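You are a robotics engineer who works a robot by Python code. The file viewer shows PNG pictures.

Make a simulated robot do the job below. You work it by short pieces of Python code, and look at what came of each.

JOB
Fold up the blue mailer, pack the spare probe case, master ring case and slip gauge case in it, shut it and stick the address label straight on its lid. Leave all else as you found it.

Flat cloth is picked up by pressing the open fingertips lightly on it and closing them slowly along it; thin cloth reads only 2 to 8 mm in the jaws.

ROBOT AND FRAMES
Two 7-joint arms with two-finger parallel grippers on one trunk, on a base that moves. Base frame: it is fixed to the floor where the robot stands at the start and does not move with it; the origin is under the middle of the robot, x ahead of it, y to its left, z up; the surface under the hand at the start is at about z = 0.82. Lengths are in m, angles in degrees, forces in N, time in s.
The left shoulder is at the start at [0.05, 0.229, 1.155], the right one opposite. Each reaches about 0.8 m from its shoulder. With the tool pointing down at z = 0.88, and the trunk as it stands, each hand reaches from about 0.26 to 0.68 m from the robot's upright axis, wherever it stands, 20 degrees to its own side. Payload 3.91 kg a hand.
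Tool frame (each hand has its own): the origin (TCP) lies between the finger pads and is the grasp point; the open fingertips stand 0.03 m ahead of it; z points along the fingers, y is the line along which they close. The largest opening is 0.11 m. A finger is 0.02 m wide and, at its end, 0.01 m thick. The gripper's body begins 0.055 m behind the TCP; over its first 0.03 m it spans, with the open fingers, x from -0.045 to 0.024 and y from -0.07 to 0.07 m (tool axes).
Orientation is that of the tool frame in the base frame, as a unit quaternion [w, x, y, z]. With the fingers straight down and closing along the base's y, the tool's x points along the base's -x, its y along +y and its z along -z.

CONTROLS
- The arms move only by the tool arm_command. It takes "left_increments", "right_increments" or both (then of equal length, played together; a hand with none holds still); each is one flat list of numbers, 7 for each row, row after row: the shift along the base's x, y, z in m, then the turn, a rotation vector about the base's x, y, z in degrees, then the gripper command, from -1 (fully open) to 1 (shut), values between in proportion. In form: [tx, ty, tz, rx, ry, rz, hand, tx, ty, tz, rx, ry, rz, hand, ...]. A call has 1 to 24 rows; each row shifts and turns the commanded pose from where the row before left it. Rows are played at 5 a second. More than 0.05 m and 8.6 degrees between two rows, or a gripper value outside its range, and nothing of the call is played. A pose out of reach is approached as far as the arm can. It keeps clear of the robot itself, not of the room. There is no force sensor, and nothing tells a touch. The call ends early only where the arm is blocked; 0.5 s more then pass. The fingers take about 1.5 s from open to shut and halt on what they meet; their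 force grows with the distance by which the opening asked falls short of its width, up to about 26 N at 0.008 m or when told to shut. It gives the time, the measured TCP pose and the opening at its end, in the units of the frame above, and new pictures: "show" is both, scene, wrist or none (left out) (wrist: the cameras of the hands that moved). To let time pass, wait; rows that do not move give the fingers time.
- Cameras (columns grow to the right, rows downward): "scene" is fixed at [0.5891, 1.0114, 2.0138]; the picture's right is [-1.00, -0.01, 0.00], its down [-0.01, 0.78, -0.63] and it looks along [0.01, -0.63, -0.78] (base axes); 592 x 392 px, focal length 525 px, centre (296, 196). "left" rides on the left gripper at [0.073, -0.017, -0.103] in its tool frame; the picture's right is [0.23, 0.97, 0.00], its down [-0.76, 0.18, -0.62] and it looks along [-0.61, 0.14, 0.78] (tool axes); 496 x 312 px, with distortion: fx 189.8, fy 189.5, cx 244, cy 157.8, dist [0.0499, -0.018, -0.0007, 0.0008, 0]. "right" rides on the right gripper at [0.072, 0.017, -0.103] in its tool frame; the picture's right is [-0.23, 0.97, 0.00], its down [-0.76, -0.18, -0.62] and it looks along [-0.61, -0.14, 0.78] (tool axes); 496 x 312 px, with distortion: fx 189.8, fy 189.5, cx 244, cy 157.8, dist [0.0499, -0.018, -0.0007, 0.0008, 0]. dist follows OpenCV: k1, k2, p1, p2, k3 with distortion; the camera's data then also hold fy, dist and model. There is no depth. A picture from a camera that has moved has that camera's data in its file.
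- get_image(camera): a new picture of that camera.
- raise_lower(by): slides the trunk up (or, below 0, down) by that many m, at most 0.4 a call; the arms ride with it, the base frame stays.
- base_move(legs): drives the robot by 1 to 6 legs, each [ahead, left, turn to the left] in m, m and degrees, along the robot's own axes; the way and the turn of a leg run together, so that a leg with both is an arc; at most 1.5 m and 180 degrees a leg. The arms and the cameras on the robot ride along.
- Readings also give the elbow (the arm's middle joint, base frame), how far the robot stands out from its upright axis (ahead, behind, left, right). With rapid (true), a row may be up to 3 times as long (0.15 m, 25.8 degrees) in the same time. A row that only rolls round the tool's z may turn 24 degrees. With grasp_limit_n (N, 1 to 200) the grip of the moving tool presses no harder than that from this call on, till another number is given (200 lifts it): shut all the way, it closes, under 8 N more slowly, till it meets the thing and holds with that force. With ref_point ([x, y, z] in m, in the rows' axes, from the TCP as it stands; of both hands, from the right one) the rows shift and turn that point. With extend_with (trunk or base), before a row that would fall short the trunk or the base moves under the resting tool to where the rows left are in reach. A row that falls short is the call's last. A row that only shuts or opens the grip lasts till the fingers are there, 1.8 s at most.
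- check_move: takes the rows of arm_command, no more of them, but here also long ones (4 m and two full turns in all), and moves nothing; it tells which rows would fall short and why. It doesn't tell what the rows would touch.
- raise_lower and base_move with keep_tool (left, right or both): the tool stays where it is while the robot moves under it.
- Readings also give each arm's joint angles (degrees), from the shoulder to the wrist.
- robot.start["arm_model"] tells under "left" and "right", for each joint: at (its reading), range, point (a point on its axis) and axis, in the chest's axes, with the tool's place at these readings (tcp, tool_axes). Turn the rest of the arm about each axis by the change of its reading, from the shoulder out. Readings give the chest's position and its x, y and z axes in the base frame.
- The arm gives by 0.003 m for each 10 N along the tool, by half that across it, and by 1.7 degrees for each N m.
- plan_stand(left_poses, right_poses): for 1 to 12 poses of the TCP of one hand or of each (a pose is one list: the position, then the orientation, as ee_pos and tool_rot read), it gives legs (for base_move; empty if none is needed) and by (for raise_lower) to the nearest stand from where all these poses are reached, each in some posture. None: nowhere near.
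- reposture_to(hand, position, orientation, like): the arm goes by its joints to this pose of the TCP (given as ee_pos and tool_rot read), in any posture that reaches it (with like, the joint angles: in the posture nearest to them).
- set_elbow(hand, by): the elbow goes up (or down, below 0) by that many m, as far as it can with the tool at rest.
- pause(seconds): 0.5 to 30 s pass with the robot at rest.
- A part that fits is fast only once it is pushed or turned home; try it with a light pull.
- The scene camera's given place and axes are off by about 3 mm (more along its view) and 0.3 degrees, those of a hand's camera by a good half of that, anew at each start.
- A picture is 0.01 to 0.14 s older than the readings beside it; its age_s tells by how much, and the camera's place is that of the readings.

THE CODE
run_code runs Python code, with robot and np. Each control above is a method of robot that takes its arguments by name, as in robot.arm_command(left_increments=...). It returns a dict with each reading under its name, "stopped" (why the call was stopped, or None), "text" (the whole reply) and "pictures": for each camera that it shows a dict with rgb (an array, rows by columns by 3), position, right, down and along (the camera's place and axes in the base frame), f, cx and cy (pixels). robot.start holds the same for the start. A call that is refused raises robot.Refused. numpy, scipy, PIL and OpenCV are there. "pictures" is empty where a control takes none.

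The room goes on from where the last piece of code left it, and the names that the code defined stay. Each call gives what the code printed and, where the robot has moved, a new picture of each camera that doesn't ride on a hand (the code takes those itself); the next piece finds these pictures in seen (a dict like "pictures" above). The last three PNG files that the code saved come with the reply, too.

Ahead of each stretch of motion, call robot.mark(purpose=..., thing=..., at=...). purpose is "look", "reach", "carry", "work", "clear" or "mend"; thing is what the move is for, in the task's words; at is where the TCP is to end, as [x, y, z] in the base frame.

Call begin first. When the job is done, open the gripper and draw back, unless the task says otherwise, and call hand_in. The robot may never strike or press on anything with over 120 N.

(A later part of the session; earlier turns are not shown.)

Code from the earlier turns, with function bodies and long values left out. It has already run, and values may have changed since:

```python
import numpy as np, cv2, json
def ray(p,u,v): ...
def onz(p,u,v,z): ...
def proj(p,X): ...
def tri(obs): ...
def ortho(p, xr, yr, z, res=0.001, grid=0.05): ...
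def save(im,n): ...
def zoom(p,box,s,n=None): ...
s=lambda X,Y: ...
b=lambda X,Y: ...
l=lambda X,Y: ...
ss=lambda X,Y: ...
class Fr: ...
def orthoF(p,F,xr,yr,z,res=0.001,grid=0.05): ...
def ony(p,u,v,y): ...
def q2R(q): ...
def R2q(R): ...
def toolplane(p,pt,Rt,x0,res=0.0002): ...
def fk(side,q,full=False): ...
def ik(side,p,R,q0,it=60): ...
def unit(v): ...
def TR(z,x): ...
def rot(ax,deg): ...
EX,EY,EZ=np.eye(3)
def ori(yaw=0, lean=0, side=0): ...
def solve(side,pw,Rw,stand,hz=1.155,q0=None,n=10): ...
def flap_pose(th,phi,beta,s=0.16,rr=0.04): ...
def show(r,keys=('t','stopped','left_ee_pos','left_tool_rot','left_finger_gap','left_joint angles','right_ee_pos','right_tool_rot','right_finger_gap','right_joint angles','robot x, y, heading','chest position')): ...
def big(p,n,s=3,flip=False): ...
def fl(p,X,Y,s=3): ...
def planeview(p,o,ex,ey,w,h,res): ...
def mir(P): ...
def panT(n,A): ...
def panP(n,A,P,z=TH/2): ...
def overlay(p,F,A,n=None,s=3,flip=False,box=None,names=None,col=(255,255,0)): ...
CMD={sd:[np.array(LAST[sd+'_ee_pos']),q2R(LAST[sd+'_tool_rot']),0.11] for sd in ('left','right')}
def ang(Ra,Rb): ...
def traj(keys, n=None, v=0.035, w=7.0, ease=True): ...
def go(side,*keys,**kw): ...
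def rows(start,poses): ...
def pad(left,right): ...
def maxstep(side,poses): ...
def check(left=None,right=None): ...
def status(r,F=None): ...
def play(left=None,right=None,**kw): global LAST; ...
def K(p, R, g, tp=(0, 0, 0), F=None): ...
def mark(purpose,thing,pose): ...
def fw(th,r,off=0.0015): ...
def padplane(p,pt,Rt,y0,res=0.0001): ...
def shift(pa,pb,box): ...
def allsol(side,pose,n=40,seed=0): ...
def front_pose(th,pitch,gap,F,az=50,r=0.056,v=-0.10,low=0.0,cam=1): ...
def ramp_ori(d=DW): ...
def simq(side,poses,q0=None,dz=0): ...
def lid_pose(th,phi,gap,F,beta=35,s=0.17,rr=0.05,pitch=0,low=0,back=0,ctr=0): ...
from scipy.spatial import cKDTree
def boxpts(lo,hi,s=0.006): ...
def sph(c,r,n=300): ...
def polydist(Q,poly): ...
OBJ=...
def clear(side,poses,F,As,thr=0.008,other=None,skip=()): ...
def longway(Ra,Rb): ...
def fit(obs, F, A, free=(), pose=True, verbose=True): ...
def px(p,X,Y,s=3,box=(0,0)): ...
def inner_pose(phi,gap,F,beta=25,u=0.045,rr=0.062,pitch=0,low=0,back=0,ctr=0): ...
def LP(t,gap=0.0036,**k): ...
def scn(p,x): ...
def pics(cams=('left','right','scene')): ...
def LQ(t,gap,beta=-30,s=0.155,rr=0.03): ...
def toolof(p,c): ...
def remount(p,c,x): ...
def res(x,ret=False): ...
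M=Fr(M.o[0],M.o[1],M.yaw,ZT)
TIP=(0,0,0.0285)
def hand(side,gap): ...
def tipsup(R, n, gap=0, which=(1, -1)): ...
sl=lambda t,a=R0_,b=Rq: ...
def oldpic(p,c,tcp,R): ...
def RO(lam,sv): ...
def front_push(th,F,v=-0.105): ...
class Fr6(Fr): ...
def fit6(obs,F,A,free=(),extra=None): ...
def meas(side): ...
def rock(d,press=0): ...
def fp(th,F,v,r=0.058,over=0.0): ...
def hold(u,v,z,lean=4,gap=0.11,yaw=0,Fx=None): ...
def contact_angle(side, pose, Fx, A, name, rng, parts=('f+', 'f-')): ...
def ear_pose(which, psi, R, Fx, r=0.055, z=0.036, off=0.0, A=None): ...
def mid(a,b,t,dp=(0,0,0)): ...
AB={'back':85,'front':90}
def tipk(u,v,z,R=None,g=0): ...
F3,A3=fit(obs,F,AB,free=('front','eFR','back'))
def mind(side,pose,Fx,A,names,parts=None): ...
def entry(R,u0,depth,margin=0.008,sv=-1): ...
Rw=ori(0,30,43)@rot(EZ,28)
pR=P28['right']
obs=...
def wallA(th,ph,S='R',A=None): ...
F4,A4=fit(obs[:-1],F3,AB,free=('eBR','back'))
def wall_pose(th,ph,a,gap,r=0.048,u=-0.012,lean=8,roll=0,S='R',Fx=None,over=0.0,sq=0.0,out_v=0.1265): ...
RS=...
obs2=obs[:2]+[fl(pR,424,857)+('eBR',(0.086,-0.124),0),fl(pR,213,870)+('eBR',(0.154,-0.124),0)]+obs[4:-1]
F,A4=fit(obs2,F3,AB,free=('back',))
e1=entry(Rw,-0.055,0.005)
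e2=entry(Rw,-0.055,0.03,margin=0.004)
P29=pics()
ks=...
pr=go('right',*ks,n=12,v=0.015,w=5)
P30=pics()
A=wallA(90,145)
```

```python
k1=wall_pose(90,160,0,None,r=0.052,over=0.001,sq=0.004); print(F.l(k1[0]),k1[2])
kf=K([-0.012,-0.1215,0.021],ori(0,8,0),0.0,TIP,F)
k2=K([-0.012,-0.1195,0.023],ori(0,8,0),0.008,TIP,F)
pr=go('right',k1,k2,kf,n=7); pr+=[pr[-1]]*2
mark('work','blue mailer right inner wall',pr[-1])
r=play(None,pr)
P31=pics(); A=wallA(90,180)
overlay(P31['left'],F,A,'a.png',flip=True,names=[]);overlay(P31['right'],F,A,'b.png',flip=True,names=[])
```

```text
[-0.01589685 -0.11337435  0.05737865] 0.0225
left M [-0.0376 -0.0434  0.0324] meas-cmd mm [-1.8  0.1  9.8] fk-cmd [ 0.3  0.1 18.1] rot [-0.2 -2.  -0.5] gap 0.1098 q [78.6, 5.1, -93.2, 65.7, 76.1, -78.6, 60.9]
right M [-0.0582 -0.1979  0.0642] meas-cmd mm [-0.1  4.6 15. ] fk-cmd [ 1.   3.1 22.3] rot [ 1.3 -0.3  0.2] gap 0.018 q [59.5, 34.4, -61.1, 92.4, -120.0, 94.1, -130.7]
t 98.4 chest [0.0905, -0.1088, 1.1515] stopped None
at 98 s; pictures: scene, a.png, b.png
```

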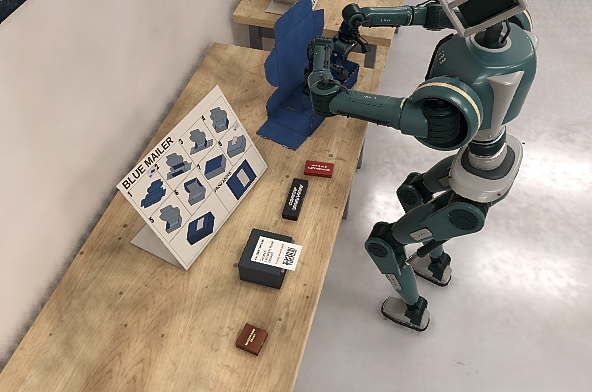

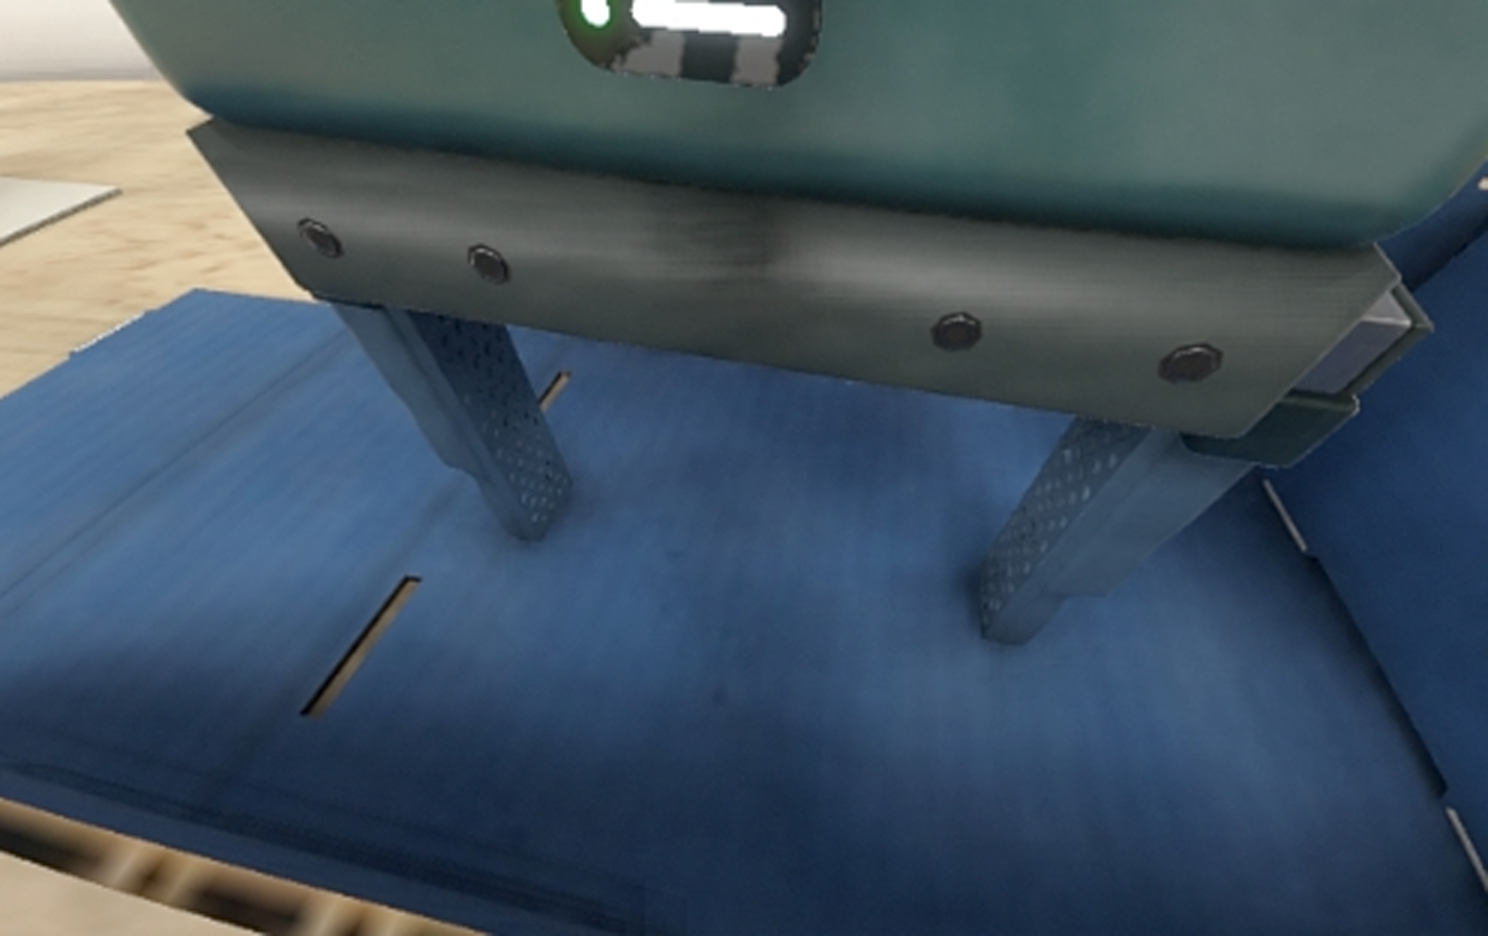

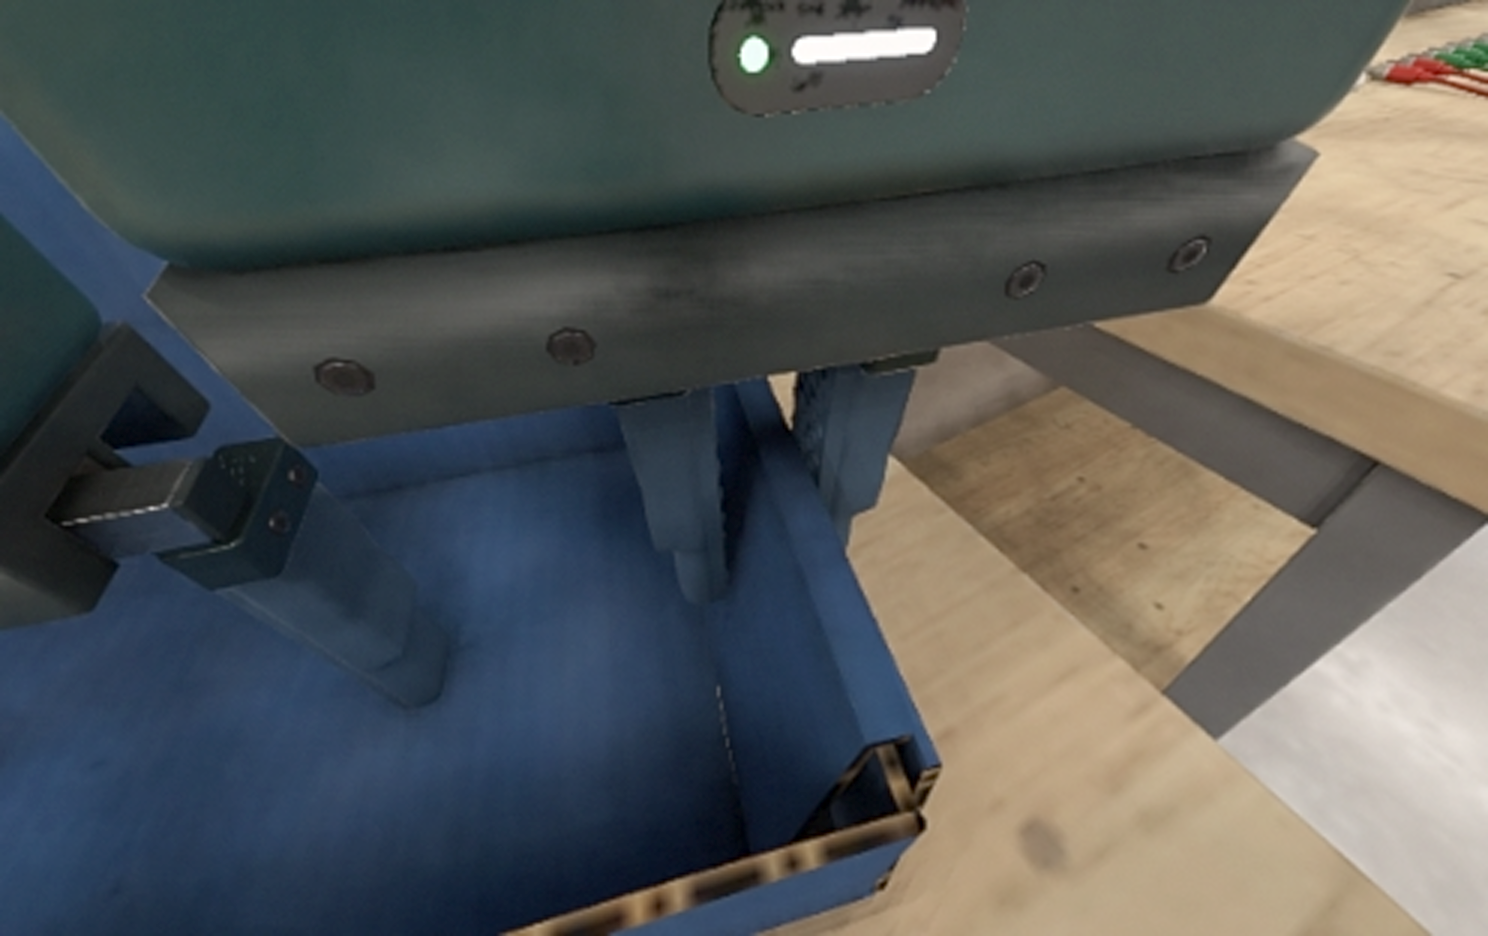

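```python
kf=K([-0.012,-0.1215,0.0375],ori(0,8,0),0.0,TIP,F)
pr=go('right',kf,n=4); pr+=[pr[-1]]*2
mark('mend','blue mailer right inner wall',pr[-1])
r=play(None,pr)
P32=pics(); A=wallA(90,180)
overlay(P32['left'],F,A,'a.png',flip=True,names=[]);overlay(P32['right'],F,A,'b.png',flip=True,names=[])
```

```text
left M [-0.0371 -0.0436  0.0334] meas-cmd mm [-1.4 -0.1 10.8] fk-cmd [-1.5  0.6 19.3] rot [-0.2 -1.8 -0.4] gap 0.1098 q [78.8, 5.2, -93.1, 66.0, 76.4, -79.0, 60.9]
right M [-0.0594 -0.2039  0.0655] meas-cmd mm [-1.3 -1.4 -0.2] fk-cmd [-0.5 -1.7  9.7] rot [ 0.4 -0.   0. ] gap 0.0088 q [59.6, 34.5, -60.4, 92.8, -120.6, 95.9, -130.8]
t 100.7 chest [0.0911, -0.1098, 1.1501] stopped None
at 101 s; pictures: scene, a.png, b.png
```

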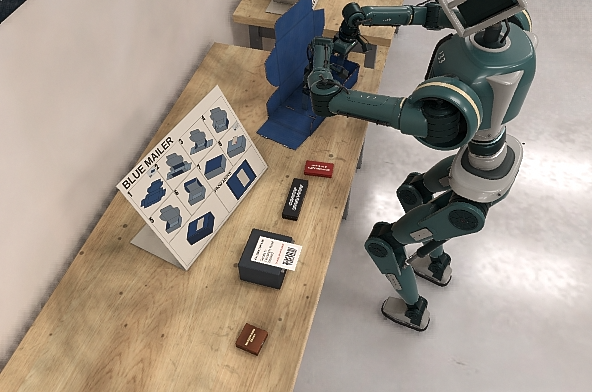

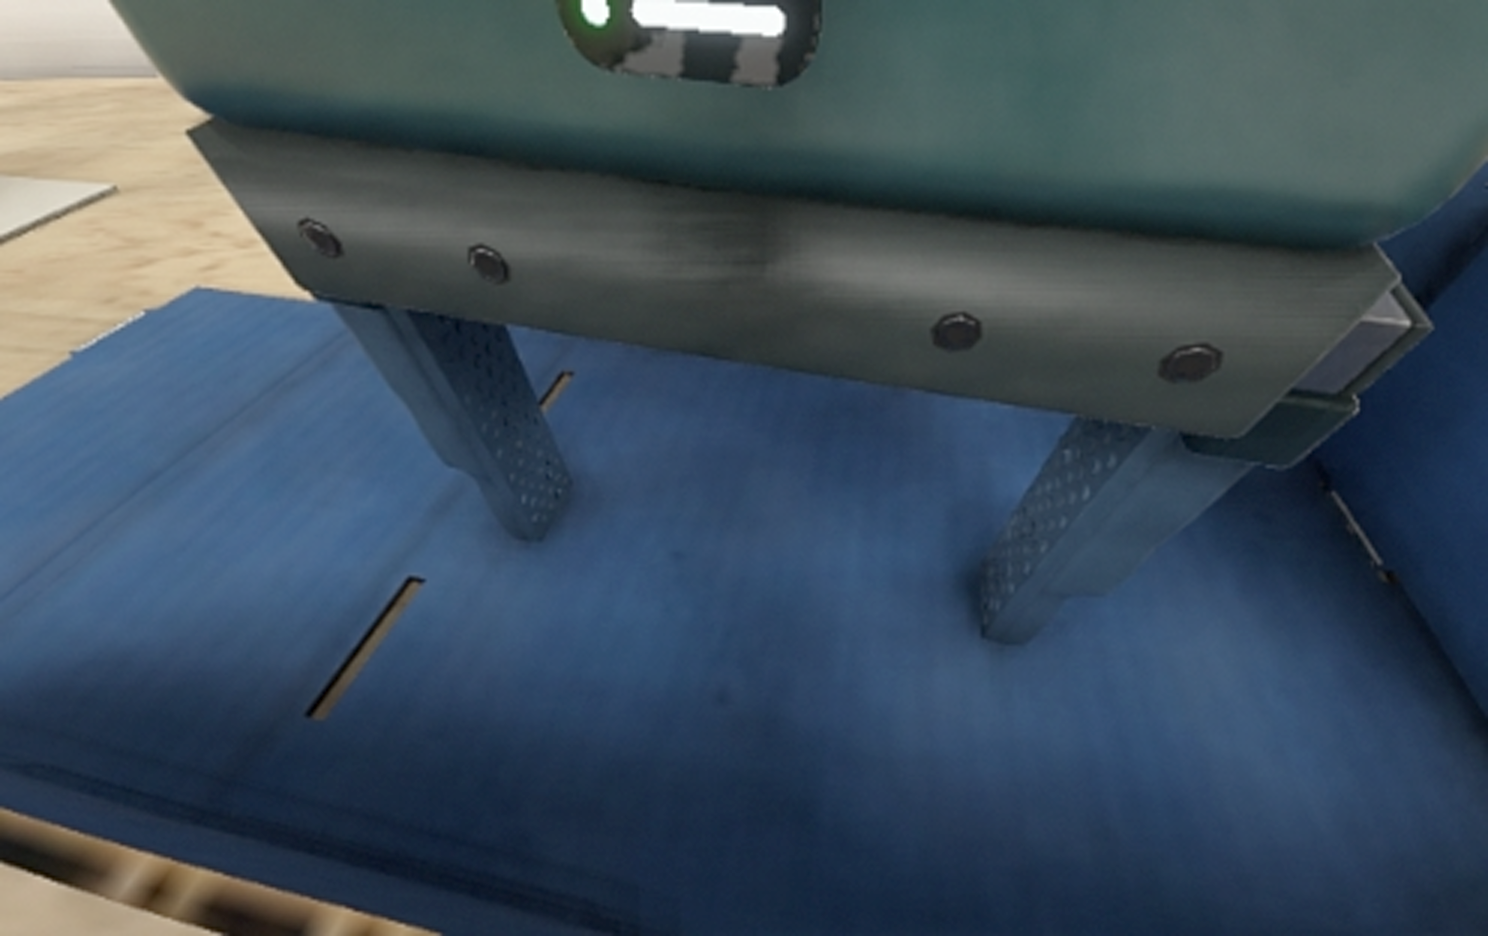

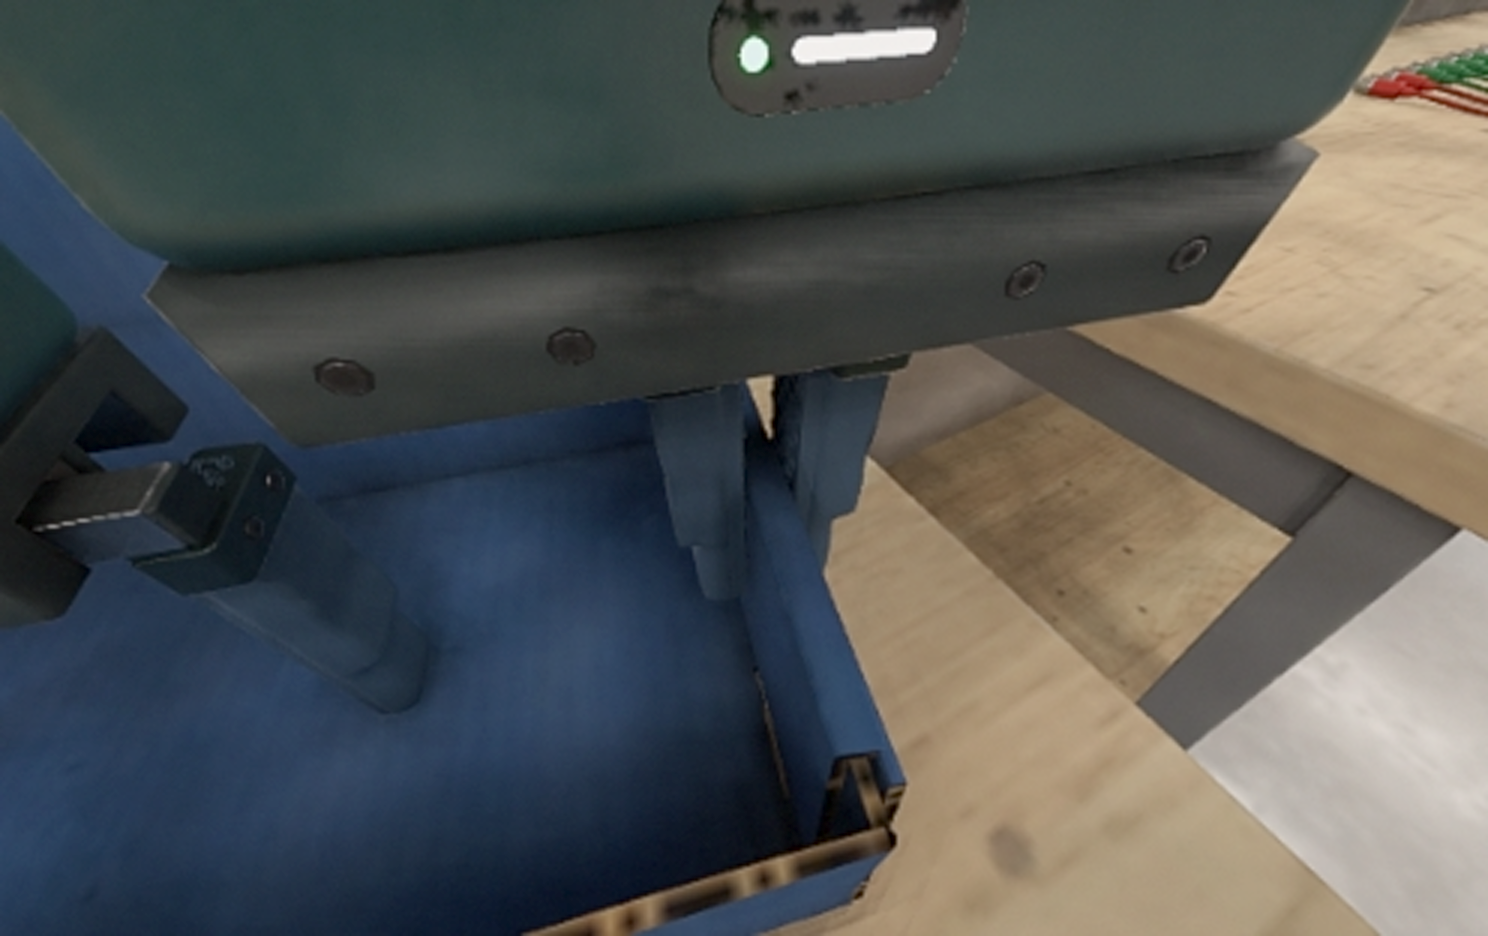

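```python
def zf(p,box,n,s=8,g=0.6,flip=True):
    # box in flipped 3x pixel coordinates
    im=p['rgb'][::-1,::-1] if flip else p['rgb']; x0,y0,x1,y1=[int(v/3) for v in box]
    im=cv2.resize(np.ascontiguousarray(im[y0:y1,x0:x1]),None,fx=s,fy=s,interpolation=cv2.INTER_CUBIC)
    save((255*(im/255.)**g).astype(np.uint8),n)
zf(P32['left'],(1230,400,1488,720),'a.png',s=10); zf(P32['right'],(640,560,1000,936),'b.png',s=8); zf(P31['left'],(1230,400,1488,720),'c.png',s=10)
```

```text
at 101 s; pictures: a.png, b.png, c.png
```

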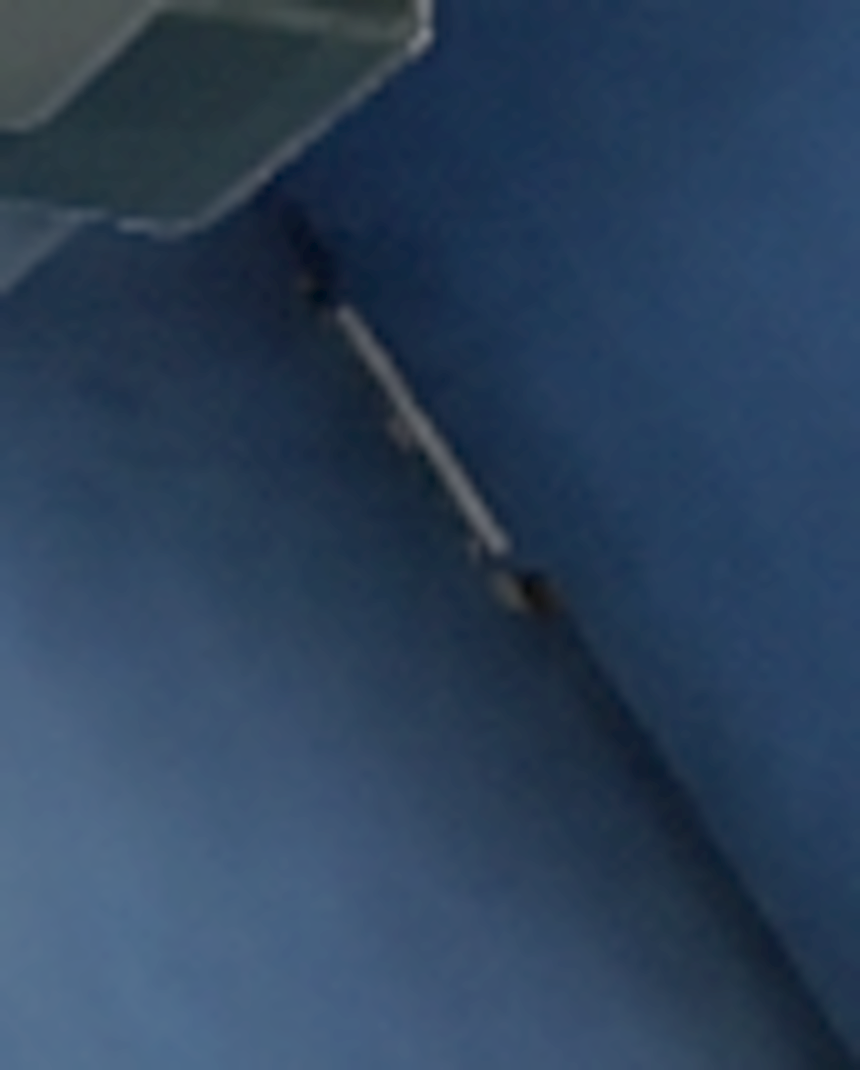

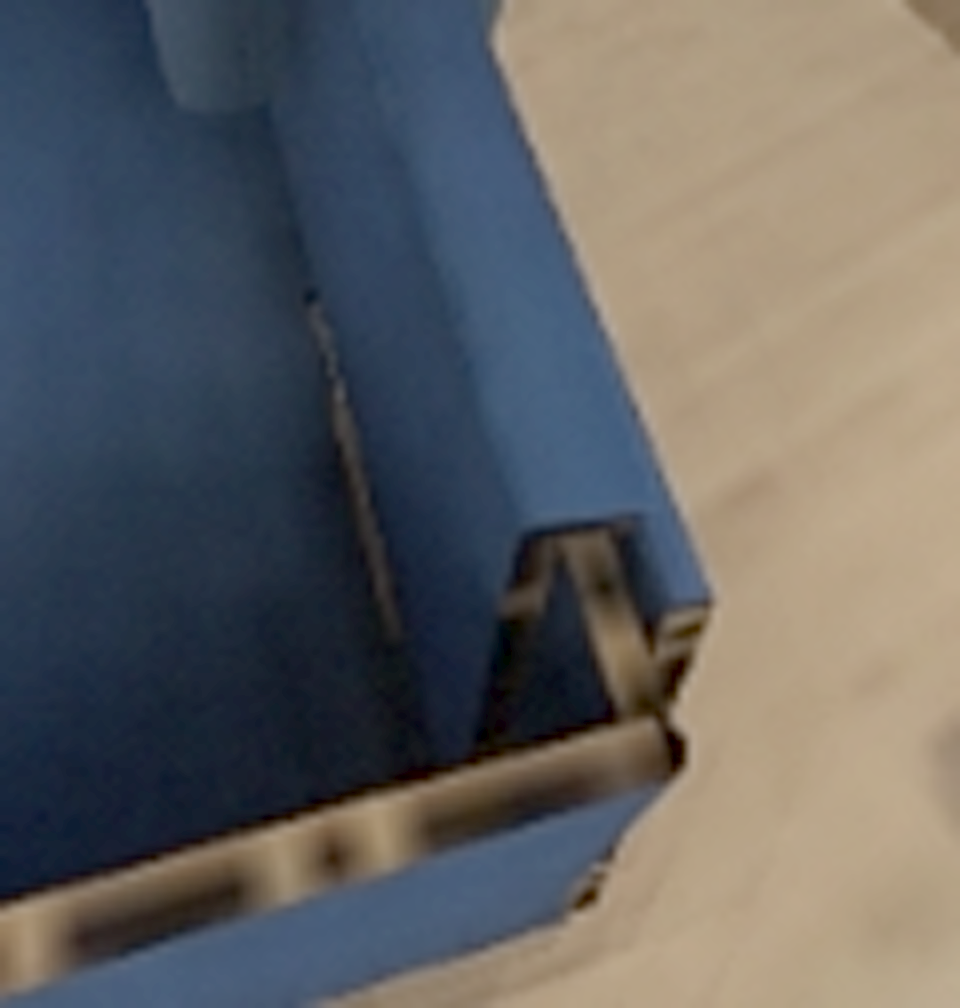

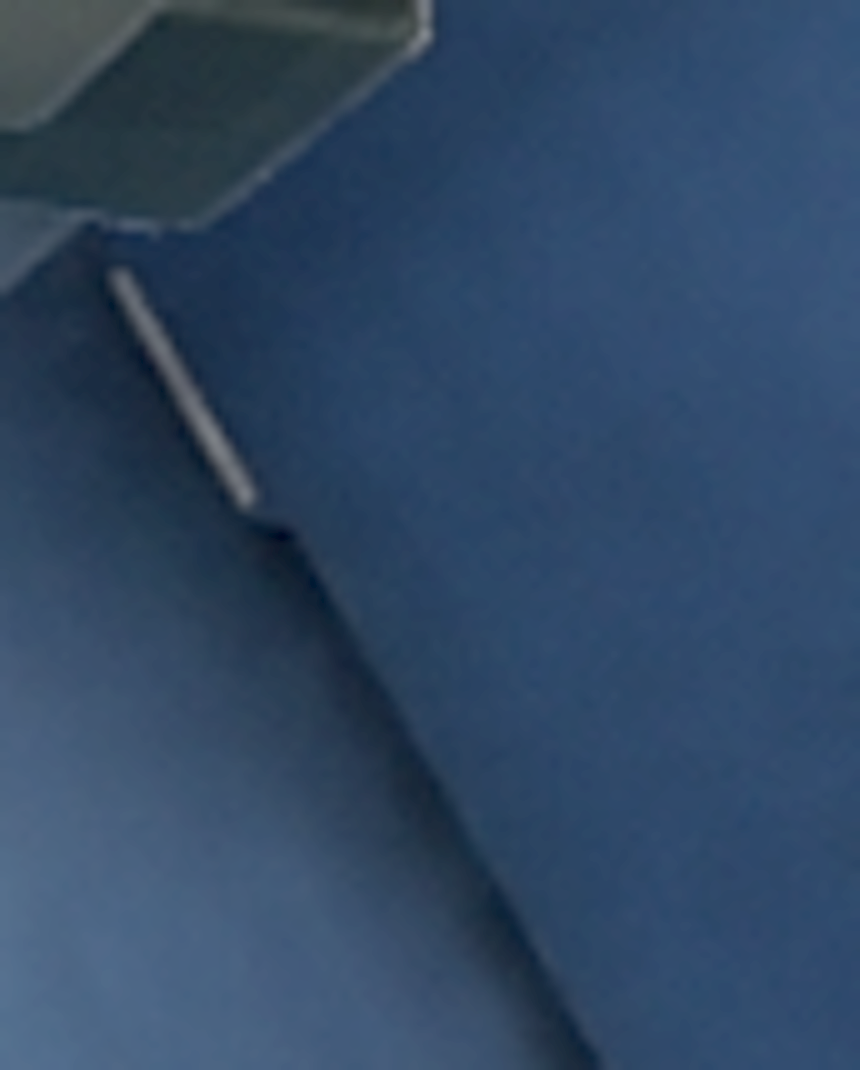

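```python
pr=go('right',K([-0.012,-0.1215,0.034],ori(0,8,0),0.006,TIP,F),K([-0.012,-0.1215,0.036],ori(0,8,0),0.014,TIP,F),K([-0.012,-0.1215,0.05],ori(0,8,0),0.04,TIP,F),n=6)
mark('clear','blue mailer right side wall',pr[-1])
r=play(None,pr)
P33=pics(); A=wallA(90,180)
overlay(P33['left'],F,A,'a.png',flip=True,names=[]);overlay(P33['right'],F,A,'b.png',flip=True,names=[]);zf(P33['left'],(1230,400,1488,720),'c.png',s=10)
```

```text
left M [-0.037  -0.0435  0.0334] meas-cmd mm [-1.3 -0.1 10.8] fk-cmd [-1.5  0.6 19.2] rot [-0.  -1.7 -0.4] gap 0.1098 q [78.8, 5.2, -93.1, 66.0, 76.4, -79.0, 60.9]
right M [-0.0583 -0.2029  0.0785] meas-cmd mm [-0.3 -0.4  0.3] fk-cmd [-0.5 -0.3  9.4] rot [0.2 0.2 0.1] gap 0.0401 q [60.9, 34.4, -60.1, 93.2, -119.5, 97.3, -130.6]
t 102.3 chest [0.0912, -0.1099, 1.1502] stopped None
at 102 s; pictures: scene, a.png, b.png, c.png
```

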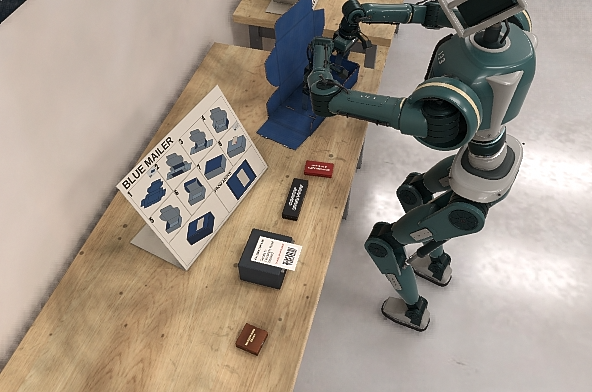

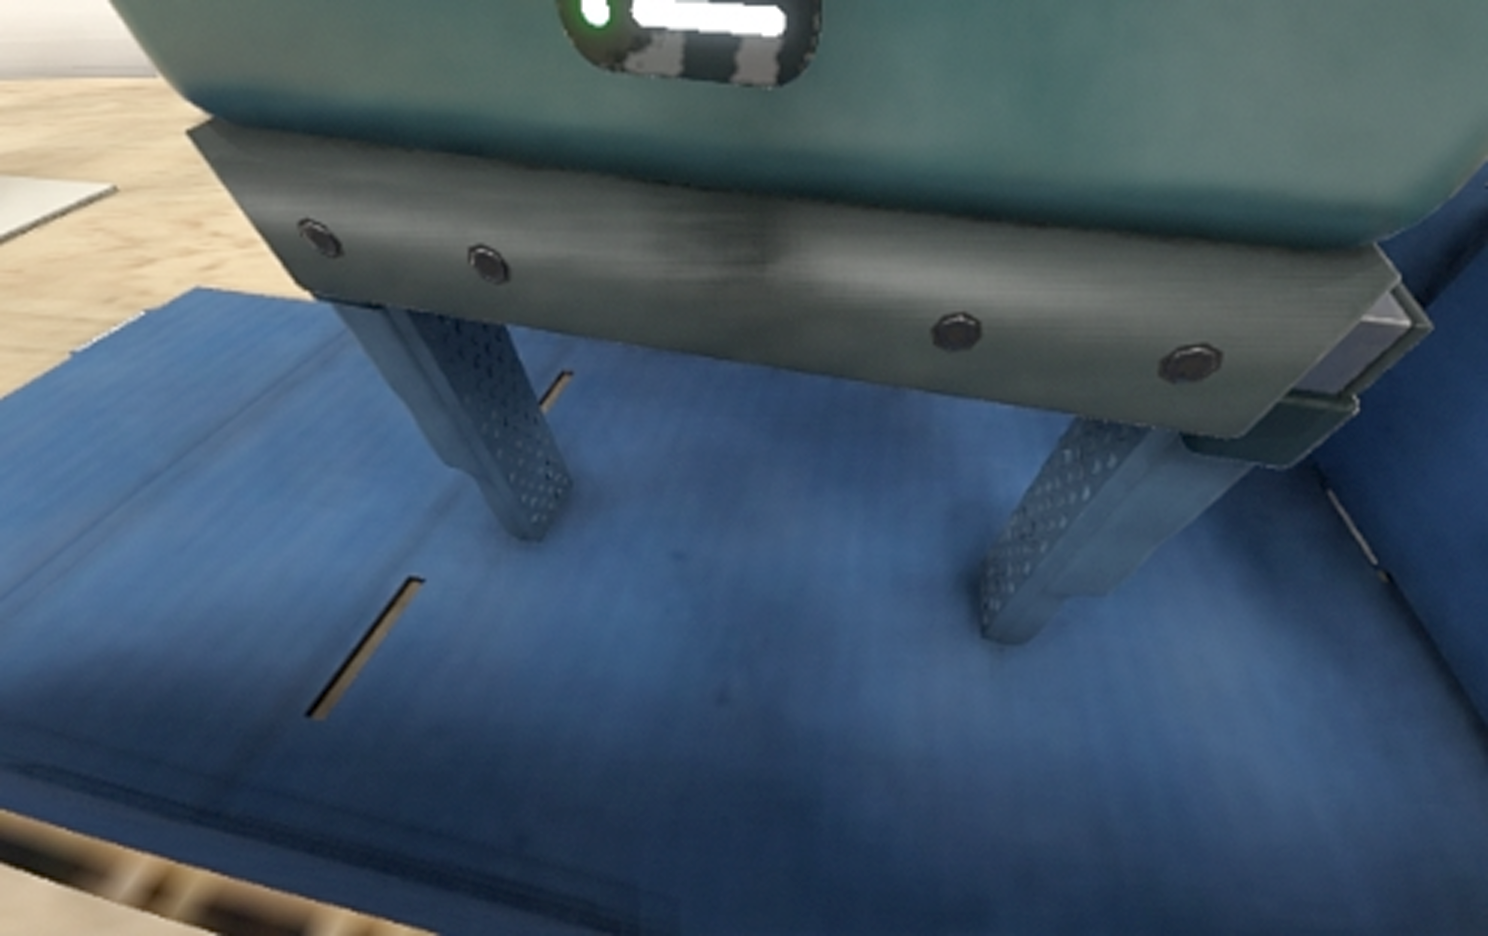

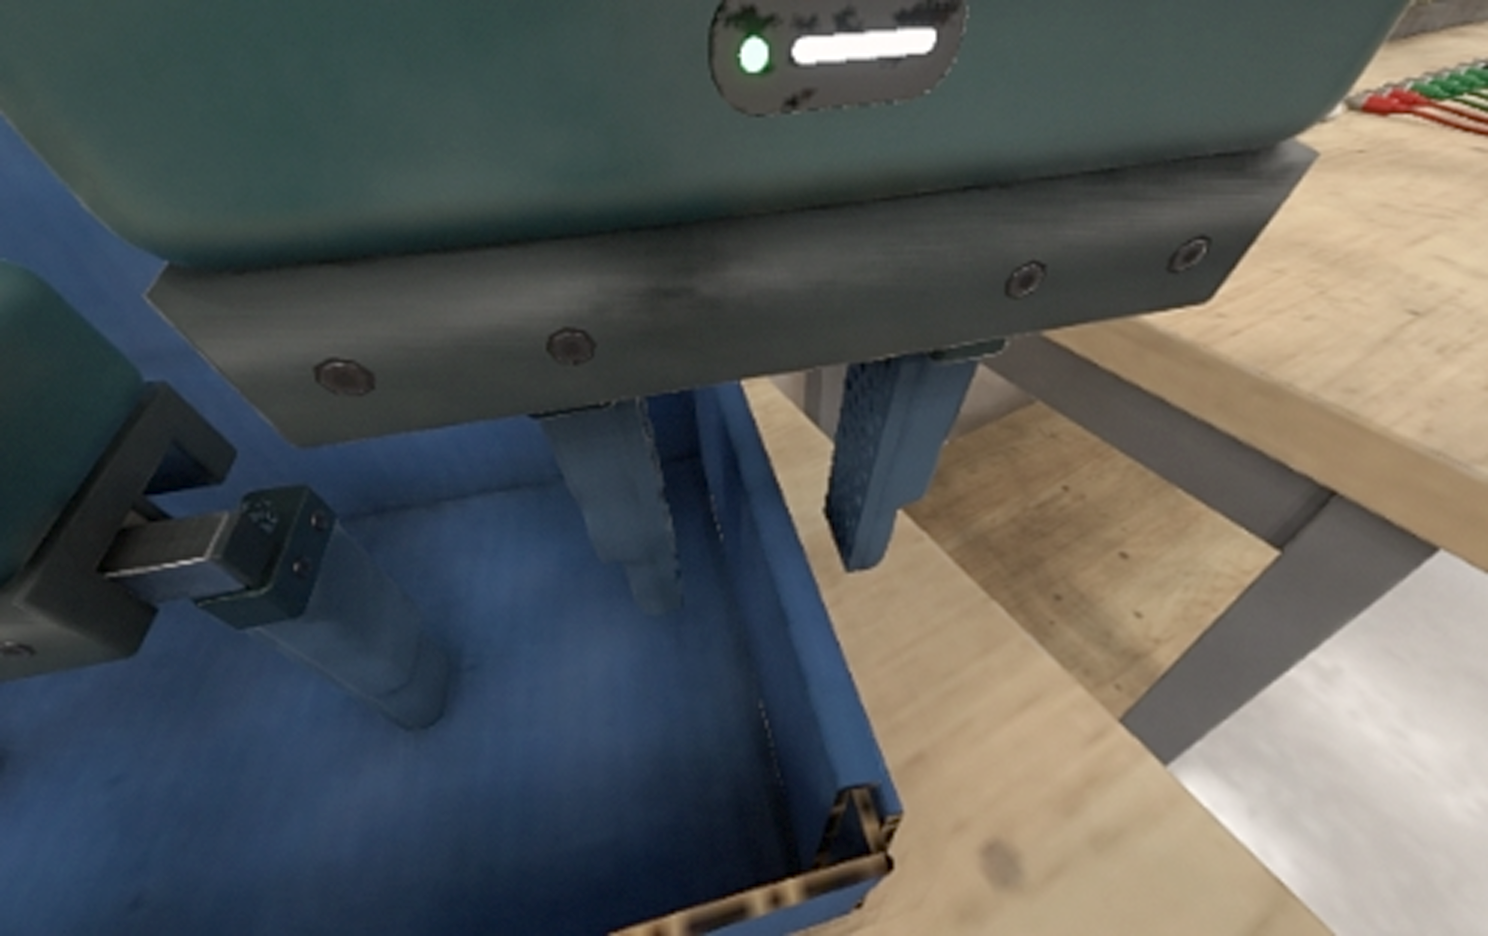

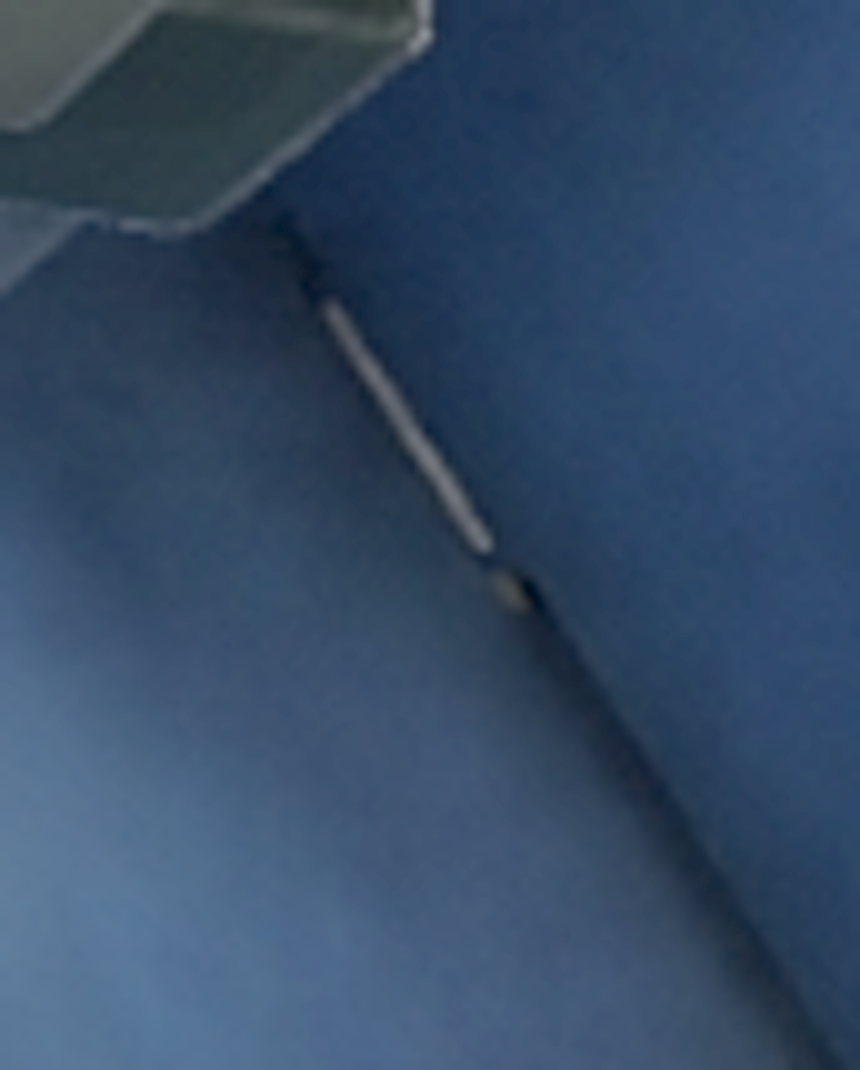

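```python
AB=wallA(90,180,'R'); AB.update(front=86,back=87,eFR=90,eBR=90)
print({k:(v.shape,M.l(v).min(0).round(3),M.l(v).max(0).round(3)) for k,v in OBJ.items()})
def objd(side,pose):
    p,R,g=pose; W=np.vstack(list(hand(side,g).values()))@R.T+p
    return {n:round(float(cKDTree(O).query(W)[0].min()),3) for n,O in OBJ.items()}
for lean,side,roll in ((18,46,-12),(18,36,-12),(25,40,-12),(18,36,-45),(18,36,30),(25,36,-45),(18,30,-70),(25,30,-70)):
    R_=ori(0,lean,-side)@rot(EZ,roll)
    ks=[K(p_,R_,0,TIP,F) for p_ in ([0.07,0.228,0.036],[0.106,0.222,0.034],[0.116,0.195,0.033])]+[ear_pose('eBL',a,R_,F,r=0.062,z=0.03) for a in (3,20)]
    print(lean,side,roll,[list(objd('left',k).values())[0] for k in ks],[mind('left',k,F,AB,['fL','eBL']).round(3).tolist() for k in ks],simq('left',ks)[2][:2])
```

```text
{'board': ((2000, 3), array([-0.06 ,  0.304, -0.002]), array([0.088, 0.729, 0.258])), 'board2': ((900, 3), array([ 0.215, -0.775,  0.002]), array([ 0.434, -0.445,  0.262]))}
18 46 -12 [0.002, 0.002, 0.003, 0.004, 0.012] [[0.072, 0.023], [0.055, 0.018], [0.028, 0.012], [0.028, -0.001], [0.034, -0.001]] (array([ 65.,  31., -69.,  53., 111., -54.,  22.]), 0.0)
18 36 -12 [0.013, 0.002, 0.018, 0.033, 0.04] [[0.055, 0.022], [0.039, 0.017], [0.012, 0.011], [0.011, -0.001], [0.016, -0.001]] (array([ 69.,  31., -74.,  57., 100., -54.,  31.]), 0.0)
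25 40 -12 [0.022, 0.002, 0.016, 0.034, 0.044] [[0.066, 0.023], [0.047, 0.018], [0.02, 0.007], [0.021, -0.001], [0.028, -0.001]] (array([ 66.,  35., -74.,  65.,  99., -44.,  35.]), 0.0)
18 36 -45 [0.013, 0.002, 0.018, 0.032, 0.039] [[0.053, 0.021], [0.047, 0.02], [0.032, 0.009], [0.012, -0.001], [0.016, -0.001]] (array([ 68.,  30., -71.,  57.,  98., -56.,  65.]), 0.0)
18 36 30 [0.013, 0.003, 0.018, 0.032, 0.039] [[0.069, 0.02], [0.041, 0.018], [0.014, 0.005], [0.027, -0.001], [0.033, -0.001]] (array([ 71.,  31., -78.,  57., 104., -53., -11.]), 0.0)
25 36 -45 [0.03, 0.01, 0.028, 0.044, 0.053] [[0.057, 0.021], [0.044, 0.02], [0.025, 0.006], [0.012, -0.001], [0.024, -0.001]] (array([ 66.,  34., -73.,  66.,  92., -46.,  73.]), 0.0)
18 30 -70 [0.029, 0.015, 0.037, 0.052, 0.058] [[0.058, 0.019], [0.032, 0.017], [0.01, 0.003], [0.027, -0.001], [0.022, -0.001]] (array([ 69.,  29., -73.,  59.,  91., -57.,  95.]), 0.0)
25 30 -70 [0.045, 0.027, 0.047, 0.063, 0.071] [[0.059, 0.019], [0.042, 0.017], [0.025, 0.0], [0.024, -0.001], [0.02, -0.001]] (array([ 67.,  33., -74.,  68.,  84., -49., 103.]), 0.0)
at 102 s; pictures: none, as the robot has not moved
```

```python
RL=ori(0,21,-32)@rot(EZ,-55)
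def tl(u,v,z,R=None,g=0): return K([u,v,z],RL if R is None else R,g,TIP,F)
c=tuple(CMD['left'])
kl=[c,(c[0]+[0,0,0.028],c[1],0.105),tl(0.005,0.11,0.045,ori(0,9,-10)@rot(EZ,-18),0.06),tl(0.025,0.19,0.045,ori(0,17,-25)@rot(EZ,-42),0.012),tl(0.062,0.224,0.037),tl(0.104,0.223,0.033),tl(0.122,0.2,0.031)]
pl=traj(kl,n=18)
c=tuple(CMD['right'])
kr=[c,K([-0.012,-0.1215,0.08],ori(0,7,0),0.045,TIP,F),K([-0.008,-0.105,0.092],ori(0,6,0),0.06,TIP,F),hold(-0.012,-0.05,0.088,gap=0.09),hold(-0.01,-0.035,0.06,gap=0.106),hold(-0.01,-0.035,0.02,gap=0.106),hold(-0.01,-0.035,-0.005,gap=0.106)]
pr=[c]*1+traj(kr,n=17,v=0.02)
check(pl,pr)
clear('left',pl[2:],F,AB,thr=0.012,other=pr[2:]); clear('right',pr[:-3],F,AB,thr=0.01)
ks=[ear_pose('eBL',a,RL,F,r=rr,z=0.03,off=-0.001) for a,rr in ((3,0.062),(24,0.059),(45,0.056),(68,0.056),(90,0.056),(112,0.056),(136,0.056))]
pa=traj([pl[-1]]+ks,n=13,v=0.02)
clear('left',pa,F,AB,thr=0.014,other=[pr[-1]],skip=('eBL',))
print([contact_angle('left',k,F,AB,'eBL',np.arange(160,-30,-2)) for k in pa])
```

```text
18 rows {'left': (np.float64(0.0283), np.float64(5.62)), 'right': (np.float64(0.0152), np.float64(0.64))}
every row is in reach
   left ('wrist', 'board') rows 13 - 13 min (13, 8)
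   right clear
   left ('body', 'fL') rows 2 - 3 min (3, 11)
[np.int64(-10), np.int64(6), np.int64(18), np.int64(28), np.int64(38), np.int64(50), np.int64(64), np.int64(80), np.int64(94), np.int64(110), np.int64(124), np.int64(134), np.int64(138)]
at 102 s; pictures: scene
```

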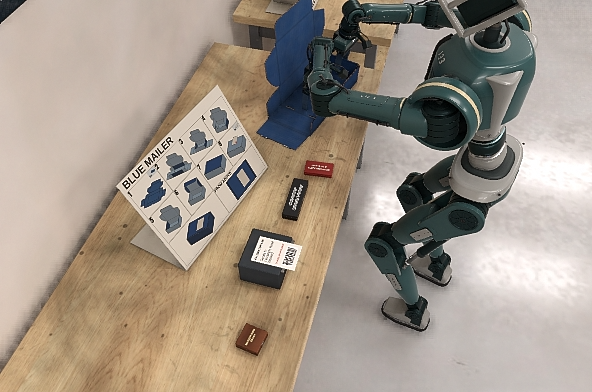

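```python
pl=traj(kl[:5],n=15)
pr=[tuple(CMD['right'])]+traj(kr,n=15,v=0.02)
clear('left',pl[2:],F,AB,thr=0.012,other=pr[2:])
mark('reach','blue mailer back left ear',pl[-1])
r=play(pl,pr)
P34=pics()
overlay(P34['left'],F,AB,'a.png',flip=True);overlay(P34['right'],F,AB,'b.png',flip=True)
im=overlay(P34['scene'],F,AB,None,s=5,box=(130,0,430,240))
p_,R_,g_=meas('left'); W=np.vstack([hand('left',0)['wrist']@R_.T+p_,OBJ['board'][::10]])
for u,v in (proj(P34['scene'],W)+.5)*5-.5-[650,0]: cv2.circle(im,(int(u),int(v)),1,(255,0,0),-1)
save(np.ascontiguousarray(im),'c.png')
```

```text
left clear
left M [0.0291 0.1526 0.0657] meas-cmd mm [-2.2  0.2  6.1] fk-cmd [-1.5  0.3 13.4] rot [ 1.3 -1.1  1. ] gap 0.0 q [66.2, 45.0, -74.5, 82.9, 85.9, -50.8, 92.2]
right M [-0.0404 -0.1178  0.0316] meas-cmd mm [-1.  -0.8  7.5] fk-cmd [ 0.3 -0.  15.4] rot [ 0.   0.2 -0.1] gap 0.1066 q [62.7, 18.9, -67.4, 76.9, -121.0, 93.5, -128.2]
t 106.5 chest [0.0918, -0.1093, 1.1523] stopped None
at 107 s; pictures: scene, a.png, b.png, c.png
```

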